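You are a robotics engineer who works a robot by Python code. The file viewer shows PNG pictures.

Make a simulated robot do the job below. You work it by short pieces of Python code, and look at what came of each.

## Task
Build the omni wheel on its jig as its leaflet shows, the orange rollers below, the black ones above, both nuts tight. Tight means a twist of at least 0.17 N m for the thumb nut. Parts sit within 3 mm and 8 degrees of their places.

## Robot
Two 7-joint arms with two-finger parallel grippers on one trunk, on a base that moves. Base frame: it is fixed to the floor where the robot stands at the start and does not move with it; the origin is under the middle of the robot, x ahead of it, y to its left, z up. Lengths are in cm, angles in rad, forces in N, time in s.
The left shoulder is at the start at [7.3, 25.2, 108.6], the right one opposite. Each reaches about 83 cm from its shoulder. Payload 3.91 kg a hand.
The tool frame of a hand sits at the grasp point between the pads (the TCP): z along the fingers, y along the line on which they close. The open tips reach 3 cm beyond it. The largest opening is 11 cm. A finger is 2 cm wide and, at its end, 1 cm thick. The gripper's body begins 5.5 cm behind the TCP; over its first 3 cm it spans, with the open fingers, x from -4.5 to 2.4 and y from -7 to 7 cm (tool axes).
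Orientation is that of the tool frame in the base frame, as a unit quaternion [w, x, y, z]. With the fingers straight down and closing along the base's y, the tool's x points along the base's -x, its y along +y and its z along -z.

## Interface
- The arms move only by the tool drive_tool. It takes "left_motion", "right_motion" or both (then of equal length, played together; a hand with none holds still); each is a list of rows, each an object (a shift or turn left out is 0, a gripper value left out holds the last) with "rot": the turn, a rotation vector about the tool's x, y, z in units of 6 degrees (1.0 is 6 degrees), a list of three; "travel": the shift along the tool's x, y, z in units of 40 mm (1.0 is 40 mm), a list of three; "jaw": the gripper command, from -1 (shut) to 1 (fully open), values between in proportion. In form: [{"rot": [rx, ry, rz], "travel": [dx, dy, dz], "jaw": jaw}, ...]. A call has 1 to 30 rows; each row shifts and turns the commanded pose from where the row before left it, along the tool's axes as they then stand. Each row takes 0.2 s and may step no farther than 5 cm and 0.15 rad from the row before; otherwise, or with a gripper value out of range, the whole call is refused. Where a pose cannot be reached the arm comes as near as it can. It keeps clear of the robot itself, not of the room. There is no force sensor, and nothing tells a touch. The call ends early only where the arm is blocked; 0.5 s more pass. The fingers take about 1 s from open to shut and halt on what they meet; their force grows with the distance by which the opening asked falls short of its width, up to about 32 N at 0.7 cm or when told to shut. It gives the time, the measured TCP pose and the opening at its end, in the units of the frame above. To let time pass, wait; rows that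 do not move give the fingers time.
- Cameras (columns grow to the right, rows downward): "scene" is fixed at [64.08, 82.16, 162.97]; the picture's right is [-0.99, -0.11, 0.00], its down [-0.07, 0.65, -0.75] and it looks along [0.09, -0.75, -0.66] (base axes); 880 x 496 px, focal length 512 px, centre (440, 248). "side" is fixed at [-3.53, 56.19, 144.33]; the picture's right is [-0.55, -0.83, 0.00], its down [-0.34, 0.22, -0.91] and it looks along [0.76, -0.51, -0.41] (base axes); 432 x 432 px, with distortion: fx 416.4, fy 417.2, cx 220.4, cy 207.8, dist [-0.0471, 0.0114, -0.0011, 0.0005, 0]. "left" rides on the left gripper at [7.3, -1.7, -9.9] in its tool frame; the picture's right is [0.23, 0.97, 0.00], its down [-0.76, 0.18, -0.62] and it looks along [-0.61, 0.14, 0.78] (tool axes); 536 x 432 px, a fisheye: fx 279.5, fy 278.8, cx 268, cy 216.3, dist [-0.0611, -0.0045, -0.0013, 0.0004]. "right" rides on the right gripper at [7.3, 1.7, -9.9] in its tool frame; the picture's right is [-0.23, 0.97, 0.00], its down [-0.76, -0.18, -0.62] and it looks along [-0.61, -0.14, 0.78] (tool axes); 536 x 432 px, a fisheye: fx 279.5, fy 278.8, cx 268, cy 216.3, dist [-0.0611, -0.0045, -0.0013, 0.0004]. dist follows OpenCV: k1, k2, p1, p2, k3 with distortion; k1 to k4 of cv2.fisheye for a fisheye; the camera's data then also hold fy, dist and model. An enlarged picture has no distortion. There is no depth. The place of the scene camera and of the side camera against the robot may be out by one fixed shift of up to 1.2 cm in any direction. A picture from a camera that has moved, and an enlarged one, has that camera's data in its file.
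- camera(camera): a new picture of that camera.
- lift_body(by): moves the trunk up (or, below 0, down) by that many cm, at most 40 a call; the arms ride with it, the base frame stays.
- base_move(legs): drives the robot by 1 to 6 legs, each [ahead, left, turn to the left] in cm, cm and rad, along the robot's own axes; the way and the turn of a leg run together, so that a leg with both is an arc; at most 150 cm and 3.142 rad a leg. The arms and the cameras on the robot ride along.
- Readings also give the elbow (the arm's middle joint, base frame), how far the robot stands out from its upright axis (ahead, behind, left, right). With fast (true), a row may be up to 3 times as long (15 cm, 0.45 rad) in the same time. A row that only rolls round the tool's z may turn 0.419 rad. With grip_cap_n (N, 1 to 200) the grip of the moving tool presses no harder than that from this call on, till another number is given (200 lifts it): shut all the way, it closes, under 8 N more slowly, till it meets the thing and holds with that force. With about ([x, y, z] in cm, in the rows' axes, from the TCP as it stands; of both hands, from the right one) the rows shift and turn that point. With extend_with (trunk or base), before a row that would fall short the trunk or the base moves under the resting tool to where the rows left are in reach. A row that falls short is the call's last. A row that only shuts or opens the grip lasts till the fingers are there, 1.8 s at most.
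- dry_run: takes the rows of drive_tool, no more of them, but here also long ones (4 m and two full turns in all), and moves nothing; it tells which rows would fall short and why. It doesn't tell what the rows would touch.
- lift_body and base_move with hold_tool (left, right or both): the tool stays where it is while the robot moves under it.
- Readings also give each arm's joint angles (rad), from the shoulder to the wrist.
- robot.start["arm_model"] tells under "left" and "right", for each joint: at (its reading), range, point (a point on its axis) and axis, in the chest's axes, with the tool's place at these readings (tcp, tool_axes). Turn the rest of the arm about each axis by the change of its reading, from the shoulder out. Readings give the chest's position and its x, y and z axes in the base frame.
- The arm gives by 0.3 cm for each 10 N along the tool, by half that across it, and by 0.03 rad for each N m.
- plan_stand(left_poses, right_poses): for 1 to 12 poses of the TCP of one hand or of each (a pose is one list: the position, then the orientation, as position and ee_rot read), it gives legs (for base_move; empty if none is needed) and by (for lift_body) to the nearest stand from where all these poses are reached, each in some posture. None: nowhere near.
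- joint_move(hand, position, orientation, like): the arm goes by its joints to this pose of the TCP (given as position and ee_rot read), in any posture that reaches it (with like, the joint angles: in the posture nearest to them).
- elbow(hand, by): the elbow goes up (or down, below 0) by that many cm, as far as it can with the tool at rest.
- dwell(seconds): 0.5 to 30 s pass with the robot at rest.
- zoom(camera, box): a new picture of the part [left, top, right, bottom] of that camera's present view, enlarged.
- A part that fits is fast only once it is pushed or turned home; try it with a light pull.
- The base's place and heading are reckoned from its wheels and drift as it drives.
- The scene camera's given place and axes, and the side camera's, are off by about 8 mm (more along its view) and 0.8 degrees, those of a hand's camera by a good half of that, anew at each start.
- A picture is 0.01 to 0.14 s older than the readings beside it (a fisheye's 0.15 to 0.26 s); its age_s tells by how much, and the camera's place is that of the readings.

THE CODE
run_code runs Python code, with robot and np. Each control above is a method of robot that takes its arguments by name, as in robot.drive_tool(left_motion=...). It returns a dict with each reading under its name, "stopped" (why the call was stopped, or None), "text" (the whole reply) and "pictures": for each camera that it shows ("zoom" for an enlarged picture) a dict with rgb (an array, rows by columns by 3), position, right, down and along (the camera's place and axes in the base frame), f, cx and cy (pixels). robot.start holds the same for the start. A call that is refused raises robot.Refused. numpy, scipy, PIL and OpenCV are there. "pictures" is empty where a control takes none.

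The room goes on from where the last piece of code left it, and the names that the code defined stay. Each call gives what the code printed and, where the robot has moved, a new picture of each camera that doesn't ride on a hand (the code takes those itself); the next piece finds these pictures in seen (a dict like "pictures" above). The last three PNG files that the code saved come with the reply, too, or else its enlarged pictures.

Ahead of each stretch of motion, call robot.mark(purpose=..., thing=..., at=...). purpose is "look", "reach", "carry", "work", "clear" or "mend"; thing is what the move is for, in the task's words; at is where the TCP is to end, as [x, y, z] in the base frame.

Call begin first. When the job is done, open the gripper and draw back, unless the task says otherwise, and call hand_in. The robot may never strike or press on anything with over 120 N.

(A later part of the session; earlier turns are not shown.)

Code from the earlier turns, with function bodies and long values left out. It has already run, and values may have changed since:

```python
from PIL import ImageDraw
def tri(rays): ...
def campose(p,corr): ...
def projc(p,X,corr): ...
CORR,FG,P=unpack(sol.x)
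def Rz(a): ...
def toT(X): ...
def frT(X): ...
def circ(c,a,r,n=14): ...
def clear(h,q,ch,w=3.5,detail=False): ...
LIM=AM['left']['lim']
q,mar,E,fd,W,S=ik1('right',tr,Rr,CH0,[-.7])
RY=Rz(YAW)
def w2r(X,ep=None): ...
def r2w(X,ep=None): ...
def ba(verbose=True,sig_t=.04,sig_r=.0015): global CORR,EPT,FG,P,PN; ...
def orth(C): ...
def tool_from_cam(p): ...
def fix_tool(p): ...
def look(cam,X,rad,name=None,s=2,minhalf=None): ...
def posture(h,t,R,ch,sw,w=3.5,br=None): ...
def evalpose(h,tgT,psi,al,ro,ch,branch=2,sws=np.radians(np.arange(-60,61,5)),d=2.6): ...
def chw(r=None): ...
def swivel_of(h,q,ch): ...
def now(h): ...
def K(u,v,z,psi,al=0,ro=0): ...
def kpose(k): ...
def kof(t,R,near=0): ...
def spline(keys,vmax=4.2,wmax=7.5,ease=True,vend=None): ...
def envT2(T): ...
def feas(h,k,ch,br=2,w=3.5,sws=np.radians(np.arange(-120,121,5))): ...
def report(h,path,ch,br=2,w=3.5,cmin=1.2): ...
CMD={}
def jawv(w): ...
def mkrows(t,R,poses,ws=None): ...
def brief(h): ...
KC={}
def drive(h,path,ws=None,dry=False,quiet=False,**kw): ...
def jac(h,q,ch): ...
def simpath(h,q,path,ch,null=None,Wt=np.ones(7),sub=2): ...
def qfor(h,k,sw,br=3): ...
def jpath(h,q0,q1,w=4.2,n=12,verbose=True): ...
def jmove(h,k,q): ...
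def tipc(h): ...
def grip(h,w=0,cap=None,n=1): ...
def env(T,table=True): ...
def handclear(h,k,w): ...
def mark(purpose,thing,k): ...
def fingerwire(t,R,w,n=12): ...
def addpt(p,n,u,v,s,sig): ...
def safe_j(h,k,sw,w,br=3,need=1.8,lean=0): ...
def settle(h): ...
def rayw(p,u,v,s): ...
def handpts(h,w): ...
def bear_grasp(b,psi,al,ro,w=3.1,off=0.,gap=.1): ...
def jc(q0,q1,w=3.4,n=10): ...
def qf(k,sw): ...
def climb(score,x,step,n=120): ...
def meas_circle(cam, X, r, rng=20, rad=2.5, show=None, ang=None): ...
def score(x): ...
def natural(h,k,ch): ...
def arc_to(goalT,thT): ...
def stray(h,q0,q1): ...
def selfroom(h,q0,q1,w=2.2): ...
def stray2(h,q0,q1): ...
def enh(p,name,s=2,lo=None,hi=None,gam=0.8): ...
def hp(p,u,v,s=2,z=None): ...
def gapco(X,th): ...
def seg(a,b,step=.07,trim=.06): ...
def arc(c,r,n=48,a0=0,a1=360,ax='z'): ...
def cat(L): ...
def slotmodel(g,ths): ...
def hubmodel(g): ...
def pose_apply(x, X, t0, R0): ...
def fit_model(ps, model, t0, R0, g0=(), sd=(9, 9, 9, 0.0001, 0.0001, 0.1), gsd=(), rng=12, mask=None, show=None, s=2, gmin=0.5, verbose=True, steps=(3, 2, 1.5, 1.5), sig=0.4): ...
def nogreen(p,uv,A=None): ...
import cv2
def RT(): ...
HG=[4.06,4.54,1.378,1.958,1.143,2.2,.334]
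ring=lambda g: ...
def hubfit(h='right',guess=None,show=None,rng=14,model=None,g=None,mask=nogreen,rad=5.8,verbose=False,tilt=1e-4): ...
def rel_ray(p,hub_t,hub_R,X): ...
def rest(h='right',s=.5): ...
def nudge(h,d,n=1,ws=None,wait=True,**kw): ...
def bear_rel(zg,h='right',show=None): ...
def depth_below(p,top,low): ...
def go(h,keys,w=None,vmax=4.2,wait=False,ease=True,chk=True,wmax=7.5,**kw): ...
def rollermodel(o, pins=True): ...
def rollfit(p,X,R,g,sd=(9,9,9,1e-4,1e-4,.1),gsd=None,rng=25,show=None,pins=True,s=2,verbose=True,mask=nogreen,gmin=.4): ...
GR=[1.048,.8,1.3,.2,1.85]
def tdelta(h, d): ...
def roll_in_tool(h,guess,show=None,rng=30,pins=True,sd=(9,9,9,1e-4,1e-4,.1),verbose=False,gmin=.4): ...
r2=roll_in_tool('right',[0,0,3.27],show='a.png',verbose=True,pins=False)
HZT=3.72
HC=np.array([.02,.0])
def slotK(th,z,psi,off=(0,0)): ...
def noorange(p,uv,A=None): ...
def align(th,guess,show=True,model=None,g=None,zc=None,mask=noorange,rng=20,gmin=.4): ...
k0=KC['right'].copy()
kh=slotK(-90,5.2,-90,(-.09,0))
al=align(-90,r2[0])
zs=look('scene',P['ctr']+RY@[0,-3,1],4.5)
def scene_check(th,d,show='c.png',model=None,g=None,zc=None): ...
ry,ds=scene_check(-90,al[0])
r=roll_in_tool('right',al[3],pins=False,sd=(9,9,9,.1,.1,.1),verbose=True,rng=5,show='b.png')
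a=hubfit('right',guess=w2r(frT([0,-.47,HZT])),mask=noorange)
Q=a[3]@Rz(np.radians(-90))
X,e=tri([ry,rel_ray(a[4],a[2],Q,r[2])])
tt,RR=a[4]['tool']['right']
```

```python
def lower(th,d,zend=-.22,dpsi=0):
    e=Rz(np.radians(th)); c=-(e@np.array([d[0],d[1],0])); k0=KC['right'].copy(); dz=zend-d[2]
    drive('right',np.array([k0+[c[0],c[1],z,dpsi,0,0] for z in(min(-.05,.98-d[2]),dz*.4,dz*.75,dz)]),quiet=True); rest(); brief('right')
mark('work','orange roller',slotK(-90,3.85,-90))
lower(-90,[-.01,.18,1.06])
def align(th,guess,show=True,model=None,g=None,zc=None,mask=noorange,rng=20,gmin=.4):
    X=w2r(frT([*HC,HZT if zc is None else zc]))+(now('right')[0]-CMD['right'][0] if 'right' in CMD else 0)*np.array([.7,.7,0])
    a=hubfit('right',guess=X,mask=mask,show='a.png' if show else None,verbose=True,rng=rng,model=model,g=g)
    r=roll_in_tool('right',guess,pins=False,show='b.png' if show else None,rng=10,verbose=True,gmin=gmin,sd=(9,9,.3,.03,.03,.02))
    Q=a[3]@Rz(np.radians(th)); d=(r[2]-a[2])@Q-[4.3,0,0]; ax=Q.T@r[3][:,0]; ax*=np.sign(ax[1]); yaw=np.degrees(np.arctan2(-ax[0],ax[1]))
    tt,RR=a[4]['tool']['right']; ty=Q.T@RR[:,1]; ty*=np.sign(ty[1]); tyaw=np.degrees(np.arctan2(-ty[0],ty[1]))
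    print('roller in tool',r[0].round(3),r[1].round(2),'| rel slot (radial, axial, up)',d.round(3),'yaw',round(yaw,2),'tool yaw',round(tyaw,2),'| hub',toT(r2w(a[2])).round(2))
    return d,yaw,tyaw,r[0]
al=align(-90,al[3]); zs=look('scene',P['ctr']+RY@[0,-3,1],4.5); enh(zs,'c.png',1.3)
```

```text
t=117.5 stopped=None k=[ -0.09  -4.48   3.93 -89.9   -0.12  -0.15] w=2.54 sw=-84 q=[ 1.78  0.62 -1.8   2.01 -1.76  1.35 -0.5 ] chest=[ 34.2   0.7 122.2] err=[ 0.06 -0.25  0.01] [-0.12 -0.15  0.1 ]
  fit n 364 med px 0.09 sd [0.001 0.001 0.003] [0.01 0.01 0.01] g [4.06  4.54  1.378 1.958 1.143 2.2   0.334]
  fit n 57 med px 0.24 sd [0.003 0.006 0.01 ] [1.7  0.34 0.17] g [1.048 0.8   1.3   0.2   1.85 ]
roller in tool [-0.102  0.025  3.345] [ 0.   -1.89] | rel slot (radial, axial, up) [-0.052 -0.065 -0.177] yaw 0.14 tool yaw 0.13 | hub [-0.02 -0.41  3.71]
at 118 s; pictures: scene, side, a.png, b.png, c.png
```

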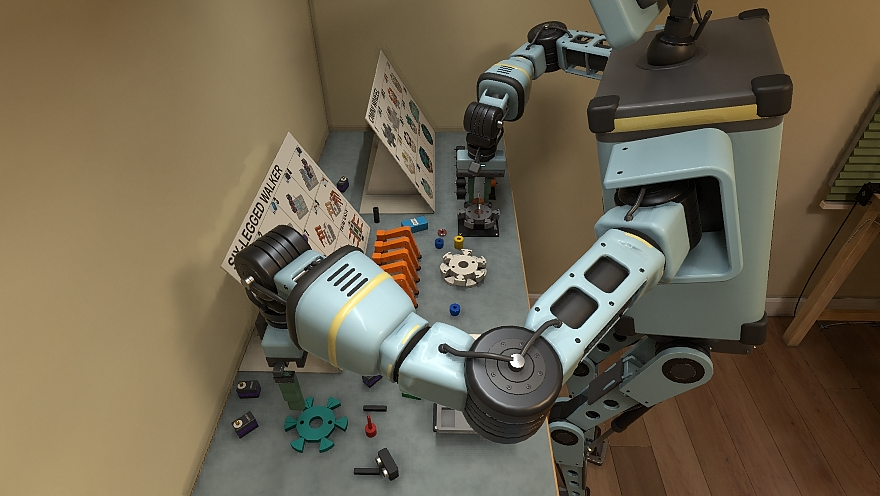

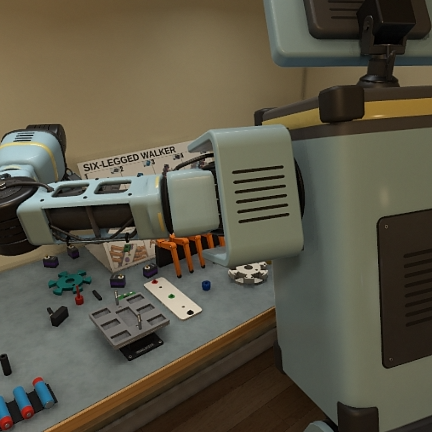

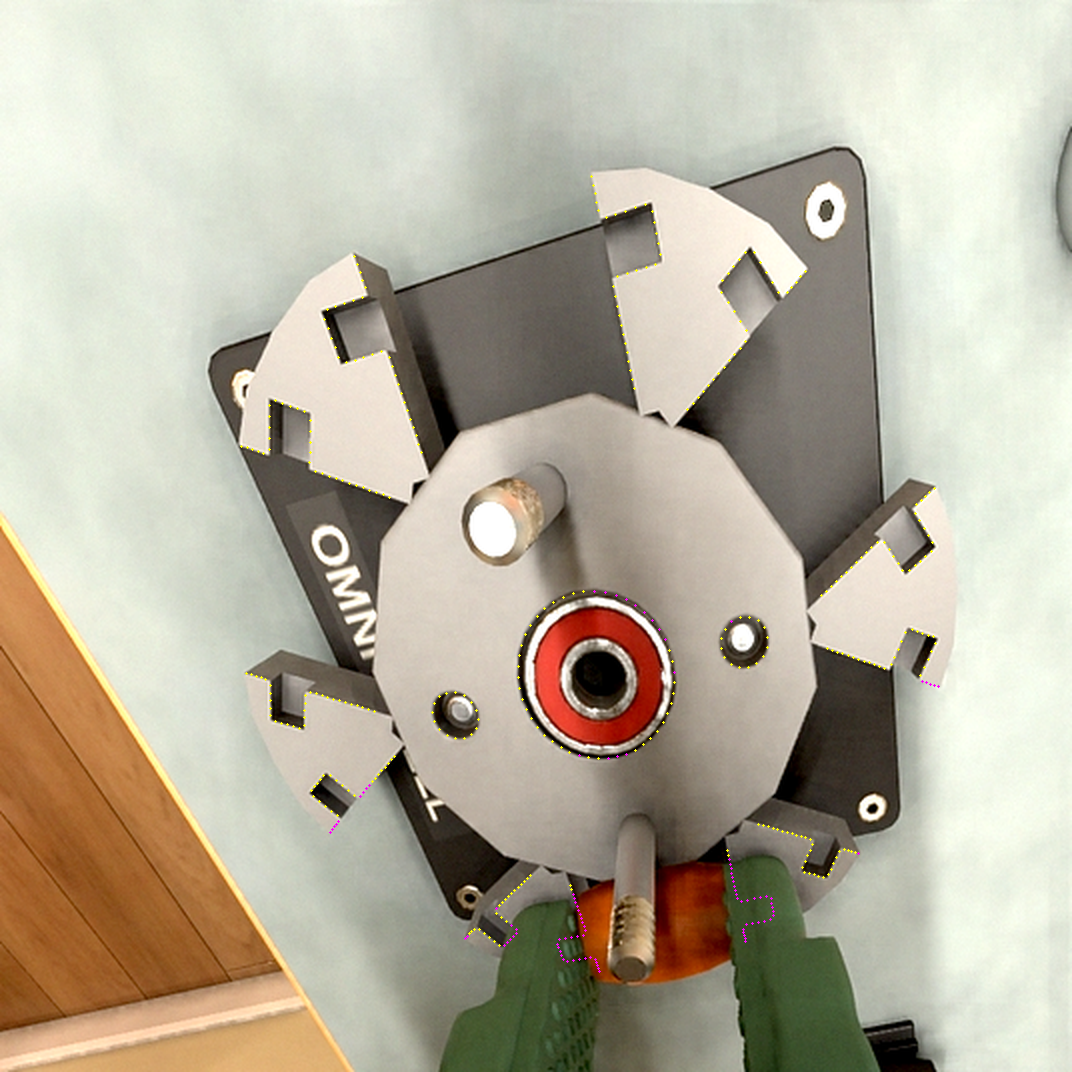

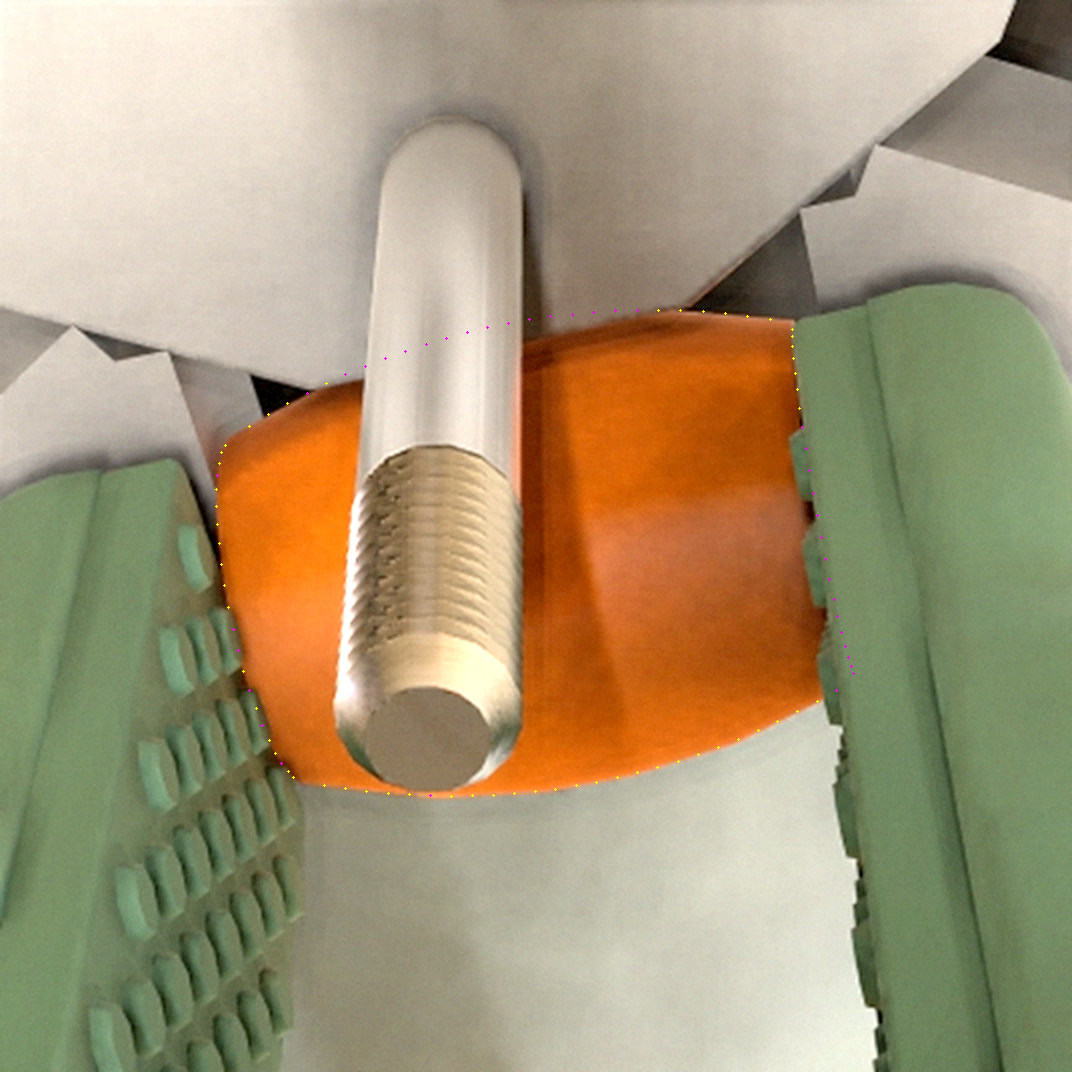

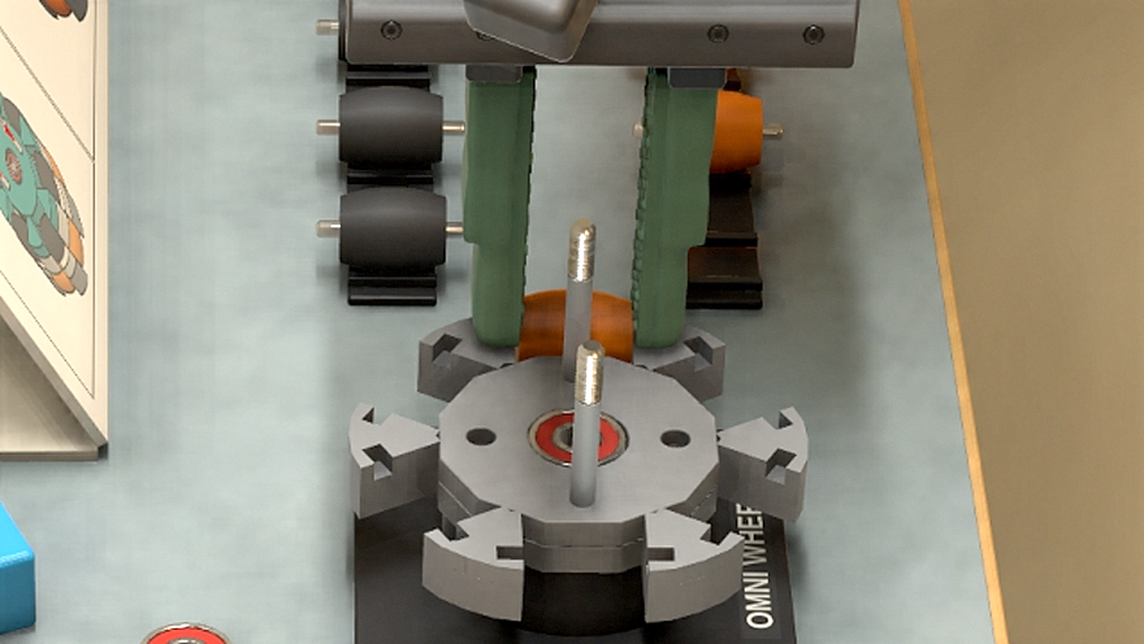

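```python
def rollpos(n): return toT(P[n])*[1,1,0]+[1.85,-.08,1.235]
def release(w=3.2): grip('right',w)
def reach_roller(n,via,thing):
    c=rollpos(n); kg=K(c[0]-.06,c[1],1.53,-90); mark('reach',thing,kg)
    go('right',list(via)+[kg+[.1,.5,2.6,0,0,0],kg+[0,0,1.1,0,0,0],kg],w=3.45,wait=True)
    r=roll_in_tool('right',[0,0,3.3],show='b.png',verbose=True,gmin=.25 if n[0]=='b' else .4); print('roller in tool',r[0].round(3),r[1].round(2)); return r
def seated(th,show='c.png',model=None,g=None,zc=None):
    C0=frT([*HC,HZT if zc is None else zc]); g=HG if g is None else g
    zs=look('scene',C0+[0,0,.3],4.6)
    ts,Rs,_=fit_model(zs,model or hubmodel,C0,RY,g,sd=(9,9,1e-4,1e-4,1e-4,.1),gsd=[1e-4]*len(g),rng=6,mask=noorange,verbose=False); L=[]
    for t_ in np.atleast_1d(th):
        Q=Rs@Rz(np.radians(t_)); X=ts+Q@[4.3,0,-.28]; Rr=Q@Rz(np.pi/2); o=(campose(zs,CORR)[0]-X)@Rr
        L.append(rollermodel(o,False)(GR)[0]@Rr.T+X)
    im=enh(zs,None,1.4); d=ImageDraw.Draw(im)
    for u,v in projc(zs,np.vstack(L)[::2],CORR)*1.4: d.ellipse([u-.8,v-.8,u+.8,v+.8],fill=(0,255,255))
    im.save(show)
mark('clear','orange roller',KC['right']+[0,0,1.8,0,0,0]); release()
k0=KC['right'].copy()
r=reach_roller('o1',[k0+[0,-.1,1.3,0,0,0],K(-1.5,-8.5,6,-90)],'orange roller'); seated([-90])
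```

```text
t=118.5 stopped=None k=[ -0.09  -4.47   3.92 -89.9   -0.04  -0.15] w=3.14 sw=-84 q=[ 1.78  0.62 -1.8   2.01 -1.76  1.35 -0.5 ] chest=[ 34.2   0.7 122.2] err=[ 0.06 -0.25  0.  ] [-0.04 -0.15  0.1 ]
t=120.7 stopped=None k=[ -3.93 -16.6    1.52 -89.9   -0.15  -0.22] w=3.44 sw=-81 q=[ 1.75  0.96 -1.85  2.03 -1.81  1.27 -0.8 ] chest=[ 34.2   0.7 122.2] err=[ 0.14 -0.22 -0.01] [-0.15 -0.22  0.1 ]
  fit n 110 med px 0.18 sd [0.001 0.004 0.007] [0.01 0.01 0.05] g [1.048 0.8   1.3   0.2   1.85 ]
roller in tool [-0.079 -0.083  3.339] [-0.02 -0.  ]
at 121 s; pictures: scene, side, b.png, c.png
```

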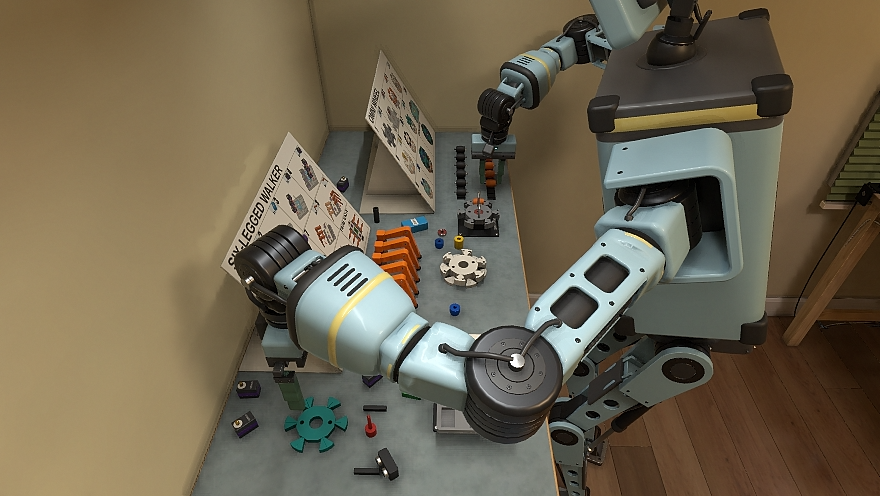

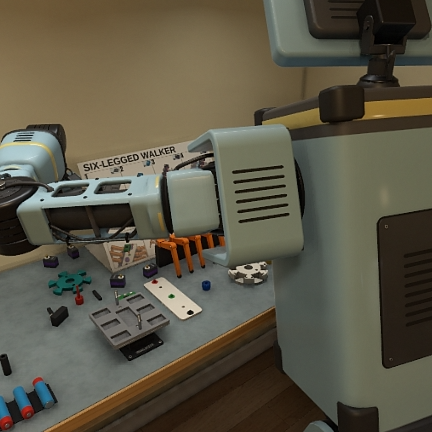

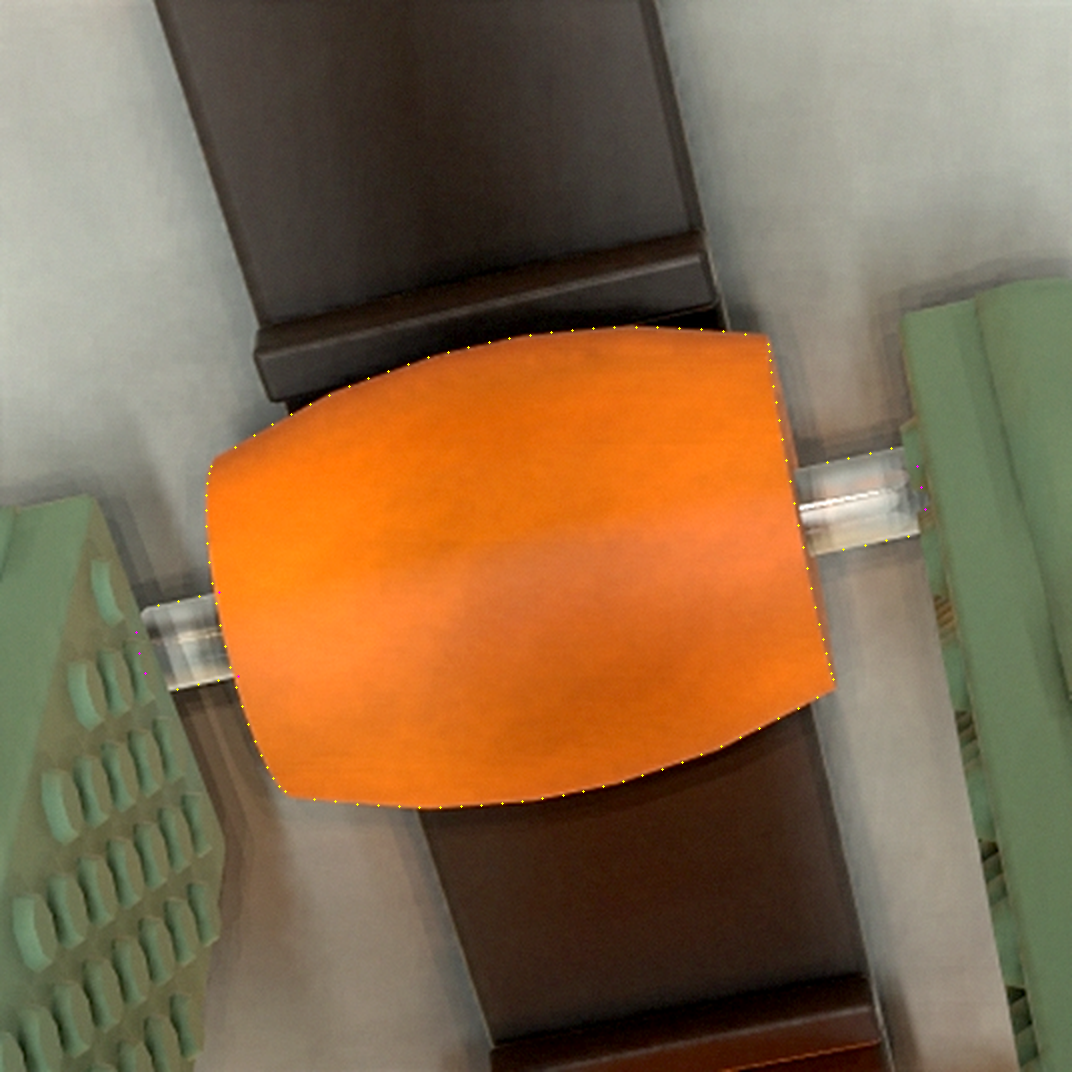

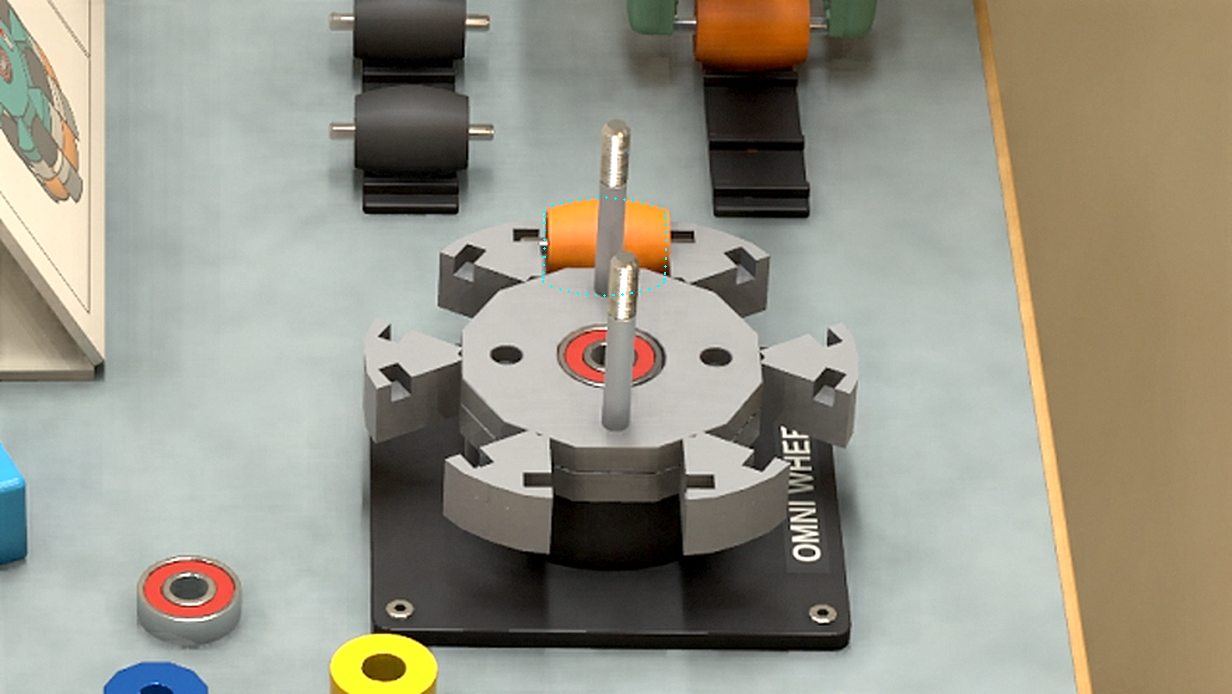

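```python
WTOP=[4.55]
def room(path,w,held=False,skip=0,h='right'):
    body,tips=handpts(h,w); L=[body,tips]
    if held: L+= [circ(np.array([0,y,3.35]),np.array([0,1.,0]),r,12) for y,r in((-1.85,.2),(-1.3,.8),(-.65,1),(0,1.05),(.65,1),(1.3,.8),(1.85,.2))]
    L=np.vstack(L); out=[]
    for a,b in zip(path[:-1],path[1:]):
        for f in(.33,.66,1):
            t,R=kpose(a+(b-a)*f); T=toT(L@R.T+t)
            cyl=lambda c,r,hh: (lambda rr: np.hypot(np.maximum(rr-r,0),np.maximum(T[:,2]-hh,0))+np.minimum(np.maximum(rr-r,T[:,2]-hh),0))(np.hypot(T[:,0]-c[0],T[:,1]-c[1])).min()
            D=env(T,False); oth=min(v.min() for k_,v in D.items() if k_ not in('jig','rollers','roll'))
            out.append((min(cyl((0,2.37),.3,8.15),cyl((0,-2.37),.3,8.15)),cyl((0,0),5.4,WTOP[0]),oth))
    out=np.array(out); n=len(out); return out[:,0].min().round(2),(out[:n-3*skip,1].min().round(2) if skip>=0 else out[-3*skip:,1].min().round(2)),out[:,2].min().round(2)
print(list(env(np.zeros((1,3)),False).keys()))
def carry_roller(th,psi,via,off,thing,zc=HZT,top=1.5,dry=False):
    k0=KC['right'].copy(); kh=slotK(th,zc+1.45,psi,off); keys=[k0+[0,.1,2,0,0,0]]+list(via)+[kh+[0,0,top-.7,0,0,0],kh]
    path=spline([k0]+keys); rm=room(np.vstack([k0,path]),2.6,True,skip=3); Q=simpath('right',np.array(S['right_joint angles']),path,chw())
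    print('rows',len(path),'room studs/wheel/other',rm,'margin',np.minimum(Q-LIM[:,0],LIM[:,1]-Q).min().round(2),'arm',min(min(clear('right',q,chw(),2.6,True).get(n,9) for n in env(np.zeros((1,3)),False) if n!='jig') for q in Q[2::2]))
    if dry: print(path.round(1)); return
    assert rm[0]>.45 and rm[1]>.1
    mark('carry',thing,slotK(th,zc+.1,psi,off)); go('right',keys,wait=True)
grip('right',0,cap=12)
carry_roller(-150,-150,[K(-4.3,-9,6.8,-122),K(-3.9,-3.2,7.0,-147)],(-.09,0),'orange roller',dry=True)
```

```text
['back', 'right', 'leaf', 'wleaf', 'servo', 'legs', 'jig', 'rol', 'walk']
t=122.0 stopped=None k=[ -3.94 -16.59   1.52 -89.9   -0.15  -0.21] w=2.54 sw=-81 q=[ 1.75  0.96 -1.85  2.03 -1.81  1.27 -0.8 ] chest=[ 34.2   0.7 122.2] err=[ 0.13 -0.22 -0.01] [-0.15 -0.21  0.1 ]
rows 11 room studs/wheel/other (np.float64(1.75), np.float64(1.5), np.float64(-1.19)) margin 0.33 arm 9
[[  -4.1  -16.3    3.4  -90.     0.     0. ]
 [  -4.1  -14.7    5.4  -96.2    0.     0. ]
 [  -4.2  -13.1    6.  -103.2    0.     0. ]
 [  -4.3  -11.6    6.4 -110.3    0.     0. ]
 [  -4.3  -10.1    6.7 -117.3    0.     0. ]
 [  -4.3   -8.5    6.8 -124.3    0.     0. ]
 [  -4.2   -7.     6.9 -131.4    0.     0. ]
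 [  -4.1   -5.5    7.  -138.4    0.     0. ]
 [  -4.    -3.7    7.  -145.4    0.     0. ]
 [  -3.6   -2.2    6.2 -149.8    0.     0. ]
 [  -3.6   -2.1    5.2 -150.     0.     0. ]]
at 122 s; pictures: scene, side
```

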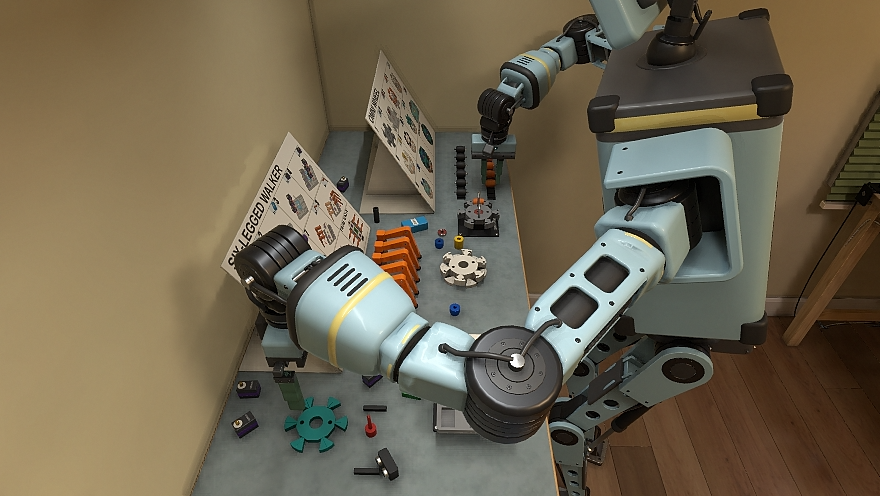

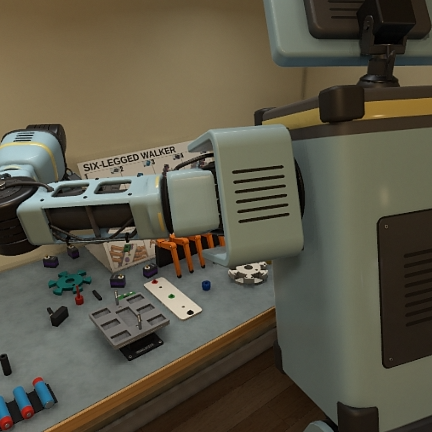

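```python
def room(path,w,held=False,skip=0,h='right'):
    body,tips=handpts(h,w); L=[body,tips]
    if held: L+= [circ(np.array([0,y,3.35]),np.array([0,1.,0]),r,12) for y,r in((-1.85,.2),(-1.3,.8),(-.65,1),(0,1.05),(.65,1),(1.3,.8),(1.85,.2))]
    L=np.vstack(L); out=[]
    for a,b in zip(path[:-1],path[1:]):
        for f in(.33,.66,1):
            t,R=kpose(a+(b-a)*f); T=toT(L@R.T+t)
            cyl=lambda c,r,hh: (lambda rr: np.hypot(np.maximum(rr-r,0),np.maximum(T[:,2]-hh,0))+np.minimum(np.maximum(rr-r,T[:,2]-hh),0))(np.hypot(T[:,0]-c[0],T[:,1]-c[1])).min()
            D=env(T,False); oth=min(v.min() for k_,v in D.items() if k_ not in('jig','rol'))
            out.append((min(cyl((0,2.37),.3,8.15),cyl((0,-2.37),.3,8.15)),cyl((0,0),5.4,WTOP[0]),oth))
    out=np.array(out); n=len(out); return float(out[:,0].min().round(2)),float(out[:n-3*skip,1].min().round(2) if skip>=0 else out[-3*skip:,1].min().round(2)),float(out[:,2].min().round(2))
carry_roller(-150,-150,[K(-4.3,-9,6.8,-122),K(-3.9,-3.2,7.0,-147)],(-.09,0),'orange roller')
al=align(-150,[-.08,0,3.35])
```

```text
rows 11 room studs/wheel/other (1.75, 1.5, 12.56) margin 0.33 arm 9
t=125.7 stopped=None k=[  -3.51   -2.3     5.16 -149.71    0.06   -0.17] w=2.54 sw=-87 q=[ 1.75  0.64 -1.75  2.15 -1.79  1.42  0.67] chest=[ 34.3   0.8 122.2] err=[ 0.11 -0.19 -0.01] [-0.12 -0.14  0.29]
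  fit n 334 med px 0.08 sd [0.001 0.001 0.004] [0.01 0.01 0.01] g [4.06  4.54  1.378 1.958 1.143 2.2   0.334]
  fit n 69 med px 0.31 sd [0.005 0.003 0.009] [1.06 1.39 0.2 ] g [1.048 0.8   1.3   0.2   1.85 ]
roller in tool [-0.098  0.008  3.35 ] [-0.15  1.24] | rel slot (radial, axial, up) [-0.106 -0.023  1.065] yaw 0.17 tool yaw 0.31 | hub [ 0.09 -0.27  3.69]
at 126 s; pictures: scene, side, a.png, b.png
```

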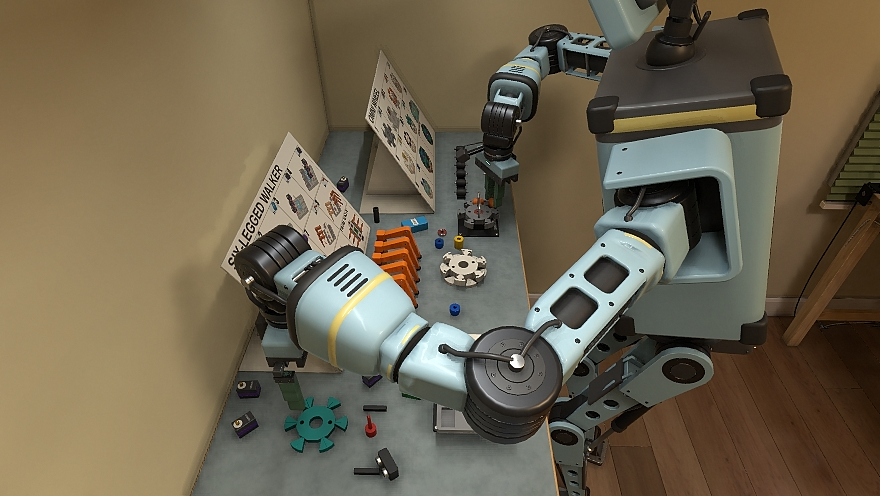

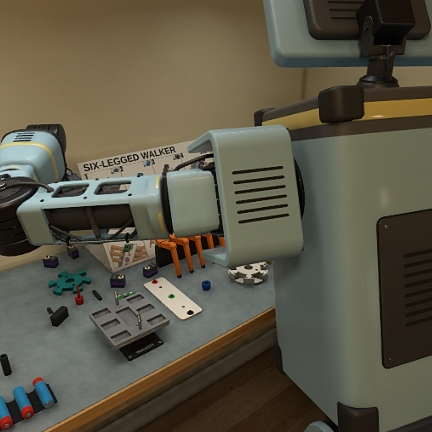

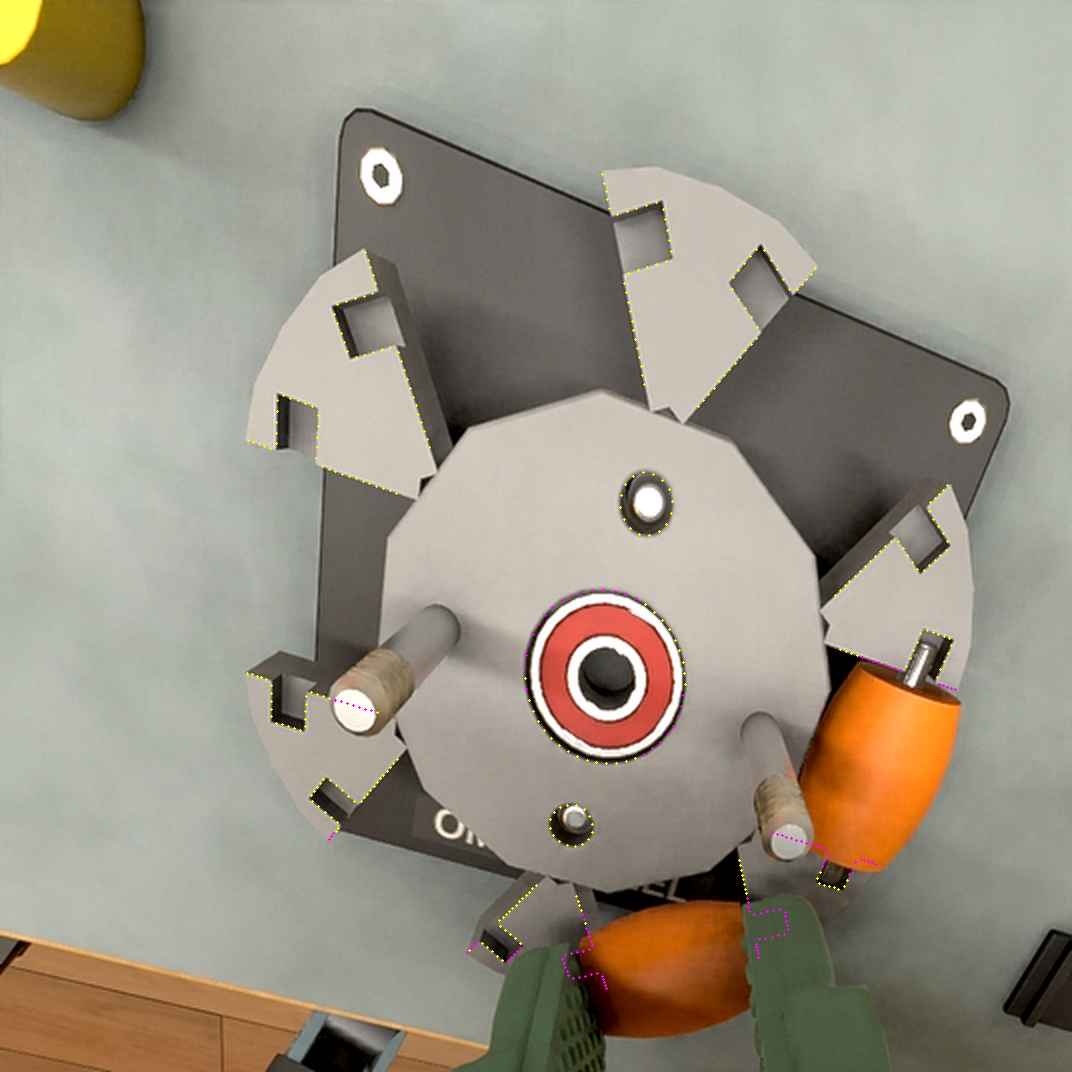

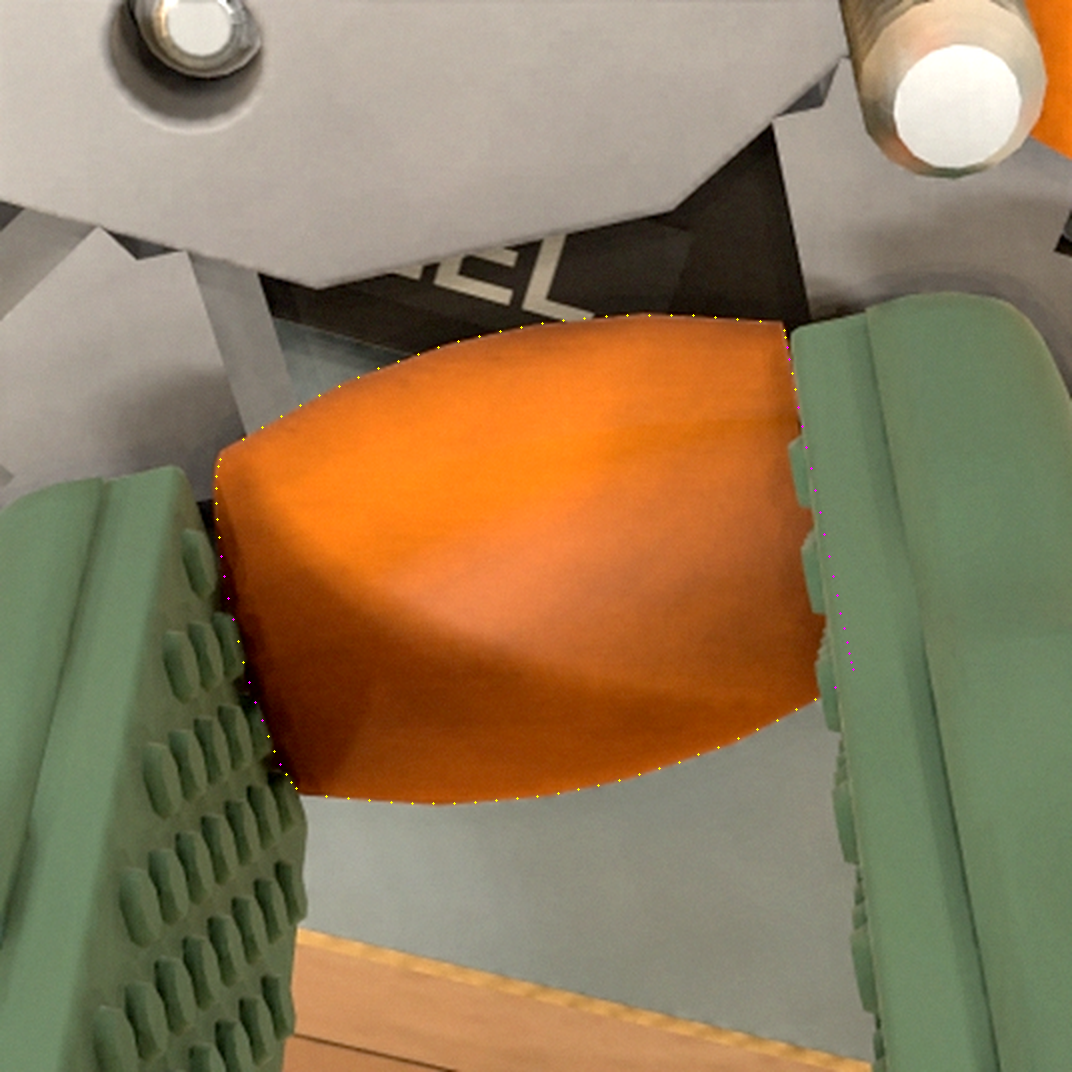

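```python
def seat(th,al,thing,**kw):
    k=KC['right'].copy(); k[2]+=-.22-al[0][2]; mark('work',thing,k)
    lower(th,al[0]); a2=align(th,al[3],**kw); return a2
def reach_roller(n,via,thing):
    c=rollpos(n); kg=K(c[0]-.12,c[1]-.04,1.5,-90); keys=list(via)+[kg+[.1,.5,2.6,0,0,0],kg+[0,0,1.1,0,0,0],kg]
    path=spline([KC['right']]+keys); rm=room(np.vstack([KC['right'],path]),3.45,False,skip=-2); print('room',rm); assert rm[0]>.35
    mark('reach',thing,kg); go('right',keys,w=3.45,wait=True)
    r=roll_in_tool('right',[0,0,3.3],show='b.png',verbose=True,gmin=.25 if n[0]=='b' else .4); print('roller in tool',r[0].round(3),r[1].round(2)); return r
a2=seat(-150,al,'orange roller',show=False)
assert a2[0][2]<-.1
mark('clear','orange roller',KC['right']+[0,0,1.8,0,0,0]); release(); k0=KC['right'].copy()
r=reach_roller('o2',[k0+[0,0,1.6,0,0,0],K(-4.2,-9.5,6.2,-125),K(-4.1,-17.5,5,-97)],'orange roller'); seated([-90,-150])
```

```text
t=127.3 stopped=None k=[  -3.54   -2.43    3.98 -149.68    0.11   -0.22] w=2.54 sw=-87 q=[ 1.73  0.64 -1.77  2.14 -1.82  1.4   0.66] chest=[ 34.3   0.8 122.2] err=[ 0.15 -0.24  0.09] [-0.13 -0.2   0.32]
  fit n 328 med px 0.09 sd [0.001 0.001 0.003] [0.01 0.01 0.01] g [4.06  4.54  1.378 1.958 1.143 2.2   0.334]
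  fit n 55 med px 0.25 sd [0.007 0.003 0.011] [1.07 1.38 0.17] g [1.048 0.8   1.3   0.2   1.85 ]
roller in tool [-0.097  0.001  3.354] [0.25 0.21] | rel slot (radial, axial, up) [-0.032  0.037 -0.189] yaw 0.44 tool yaw 0.2 | hub [ 0.06 -0.39  3.76]
t=127.9 stopped=None k=[  -3.53   -2.43    3.99 -149.68    0.18   -0.18] w=3.25 sw=-87 q=[ 1.73  0.64 -1.77  2.14 -1.82  1.4   0.66] chest=[ 34.3   0.8 122.2] err=[ 0.16 -0.24  0.1 ] [-0.06 -0.25  0.32]
room (1.75, 1.57, 12.21)
t=131.0 stopped=None k=[ -4.06 -21.39   1.44 -90.    -0.03   0.05] w=3.47 sw=-79 q=[ 1.77  1.04 -1.86  1.96 -1.77  1.25 -0.96] chest=[ 34.3   0.8 122.2] err=[ 0.08 -0.35 -0.06] [-0.03  0.05  0.  ]
  fit n 109 med px 0.25 sd [0.001 0.004 0.007] [0.01 0.01 0.06] g [1.048 0.8   1.3   0.2   1.85 ]
roller in tool [-0.055  0.059  3.223] [-0.11 -0.  ]
at 131 s; pictures: scene, side, b.png, c.png
```

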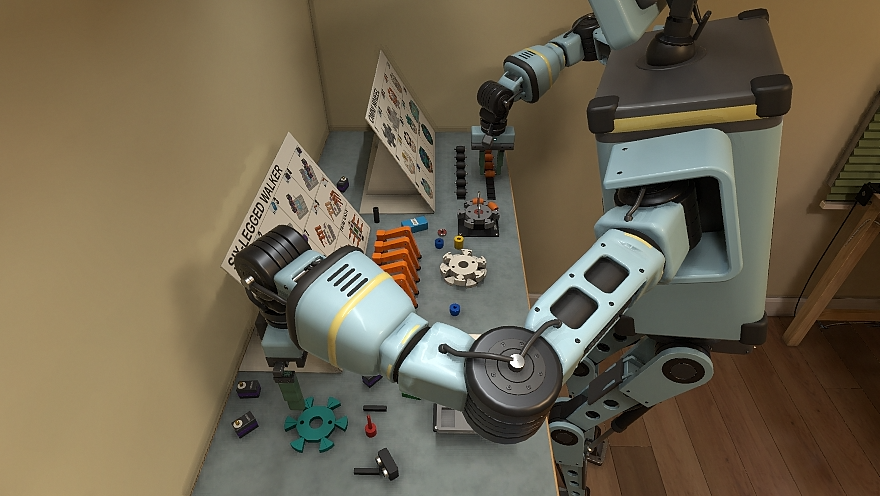

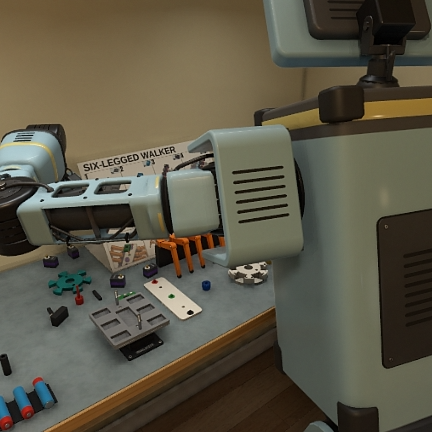

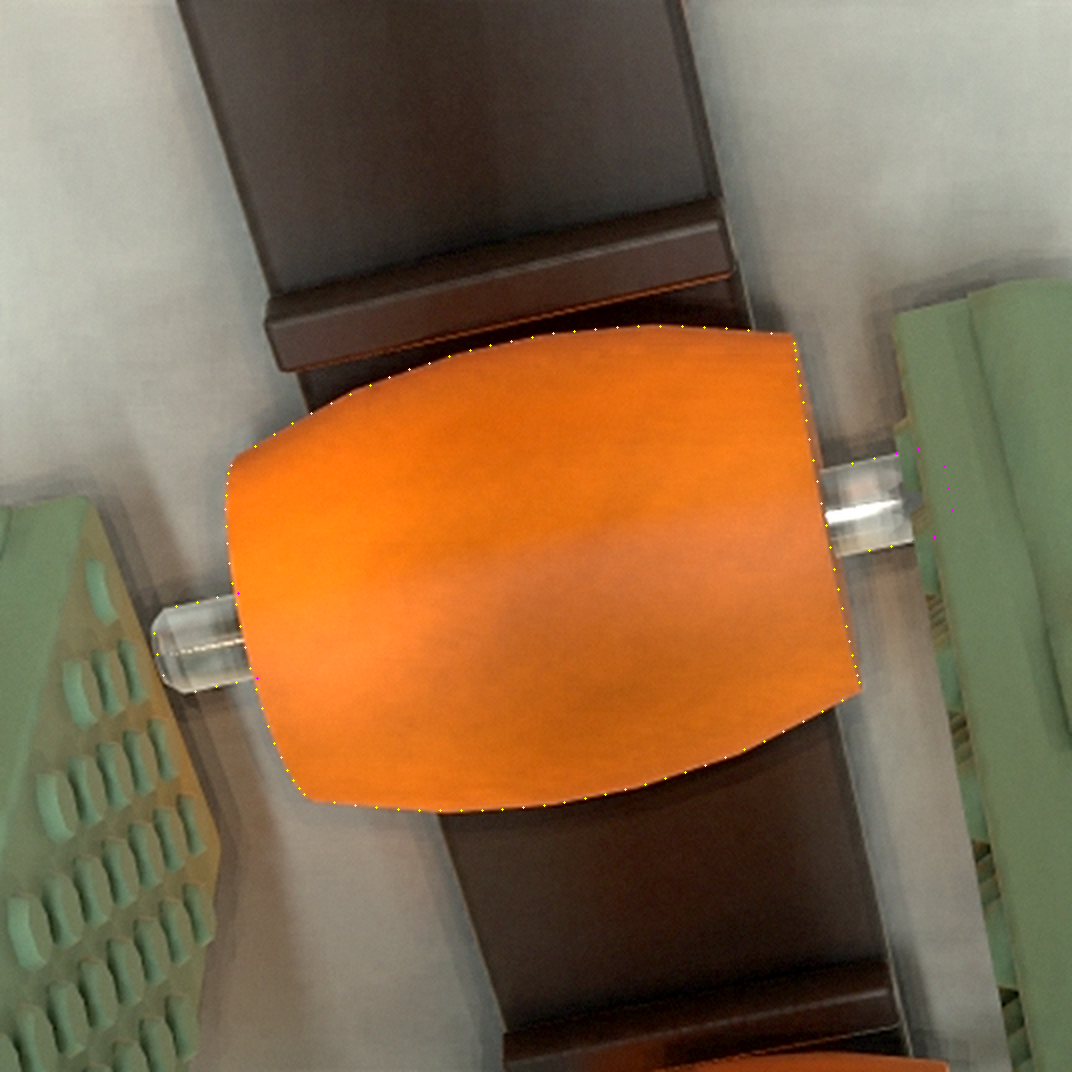

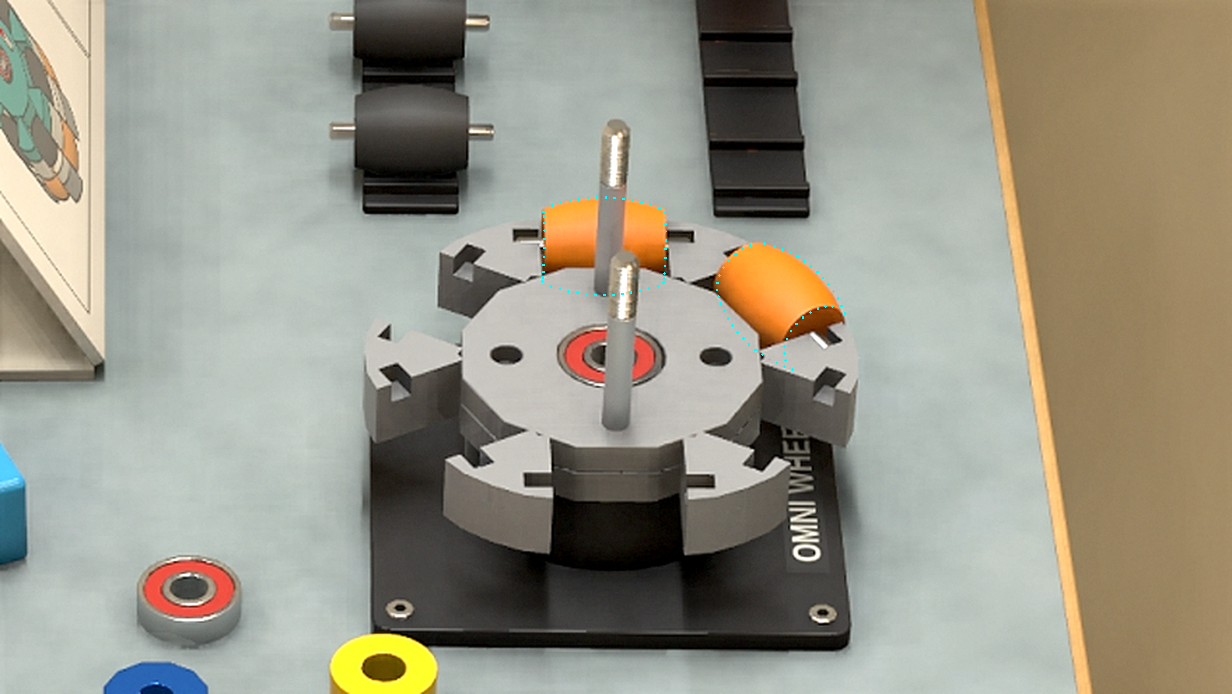

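```python
def release(w=2.95): grip('right',w)
def seat(th,al,thing,**kw):
    ze=max(-.24,-(al[3][2]-3.05)); k=KC['right'].copy(); k[2]+=ze-al[0][2]; mark('work',thing,k)
    lower(th,al[0],zend=ze); a2=align(th,al[3],**kw); return a2
def reach_roller(n,via,thing):
    c=rollpos(n); kg=K(c[0]-.1,c[1]-.06,1.52,-90); keys=list(via)+[kg+[.1,.5,2.6,0,0,0],kg+[0,0,1.1,0,0,0],kg]
    path=spline([KC['right']]+keys); rm=room(np.vstack([KC['right'],path]),3.45,False,skip=-2); print('room',rm); assert rm[0]>.35
    mark('reach',thing,kg); go('right',keys,w=[None,None]+[3.45]*(len(path)-2),wait=True)
    r=roll_in_tool('right',[0,0,3.3],show='b.png',verbose=True,gmin=.25 if n[0]=='b' else .4); print('roller in tool',r[0].round(3),r[1].round(2)); return r
grip('right',0,cap=12)
carry_roller(-30,-30,[K(.5,-11.5,6.9,-62),K(3.6,-3.3,7.0,-33)],(-.06,0),'orange roller')
al=align(-30,[-.06,0,3.25])
```

```text
t=132.3 stopped=None k=[ -4.05 -21.38   1.46 -90.    -0.04   0.04] w=2.54 sw=-79 q=[ 1.77  1.04 -1.86  1.96 -1.77  1.25 -0.96] chest=[ 34.3   0.8 122.2] err=[ 0.09 -0.34 -0.04] [-0.04  0.04  0.  ]
rows 11 room studs/wheel/other (1.81, 1.36, 7.29) margin 0.5 arm 9
t=135.6 stopped=None k=[  3.66  -2.17   5.19 -30.01   0.4   -0.12] w=0.01 sw=-82 q=[ 1.82  0.5  -1.8   1.87 -1.68  1.34 -1.58] chest=[ 34.2   0.8 122.2] err=[-0.02 -0.07  0.02] [ 0.31  0.29 -0.01]
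  fit n 356 med px 0.09 sd [0.001 0.001 0.003] [0.01 0.01 0.01] g [4.06  4.54  1.378 1.958 1.143 2.2   0.334]
  fit n 17 med px 0.34 sd [0.012 0.011 0.034] [0.77 1.59 0.33] g [1.048 0.8   1.3   0.2   1.85 ]
roller in tool [-0.193  0.029  3.251] [0.65 1.69] | rel slot (radial, axial, up) [-0.02   0.124  1.121] yaw 0.54 tool yaw -0.12 | hub [-0.   -0.25  3.79]
at 136 s; pictures: scene, side, a.png, b.png
```

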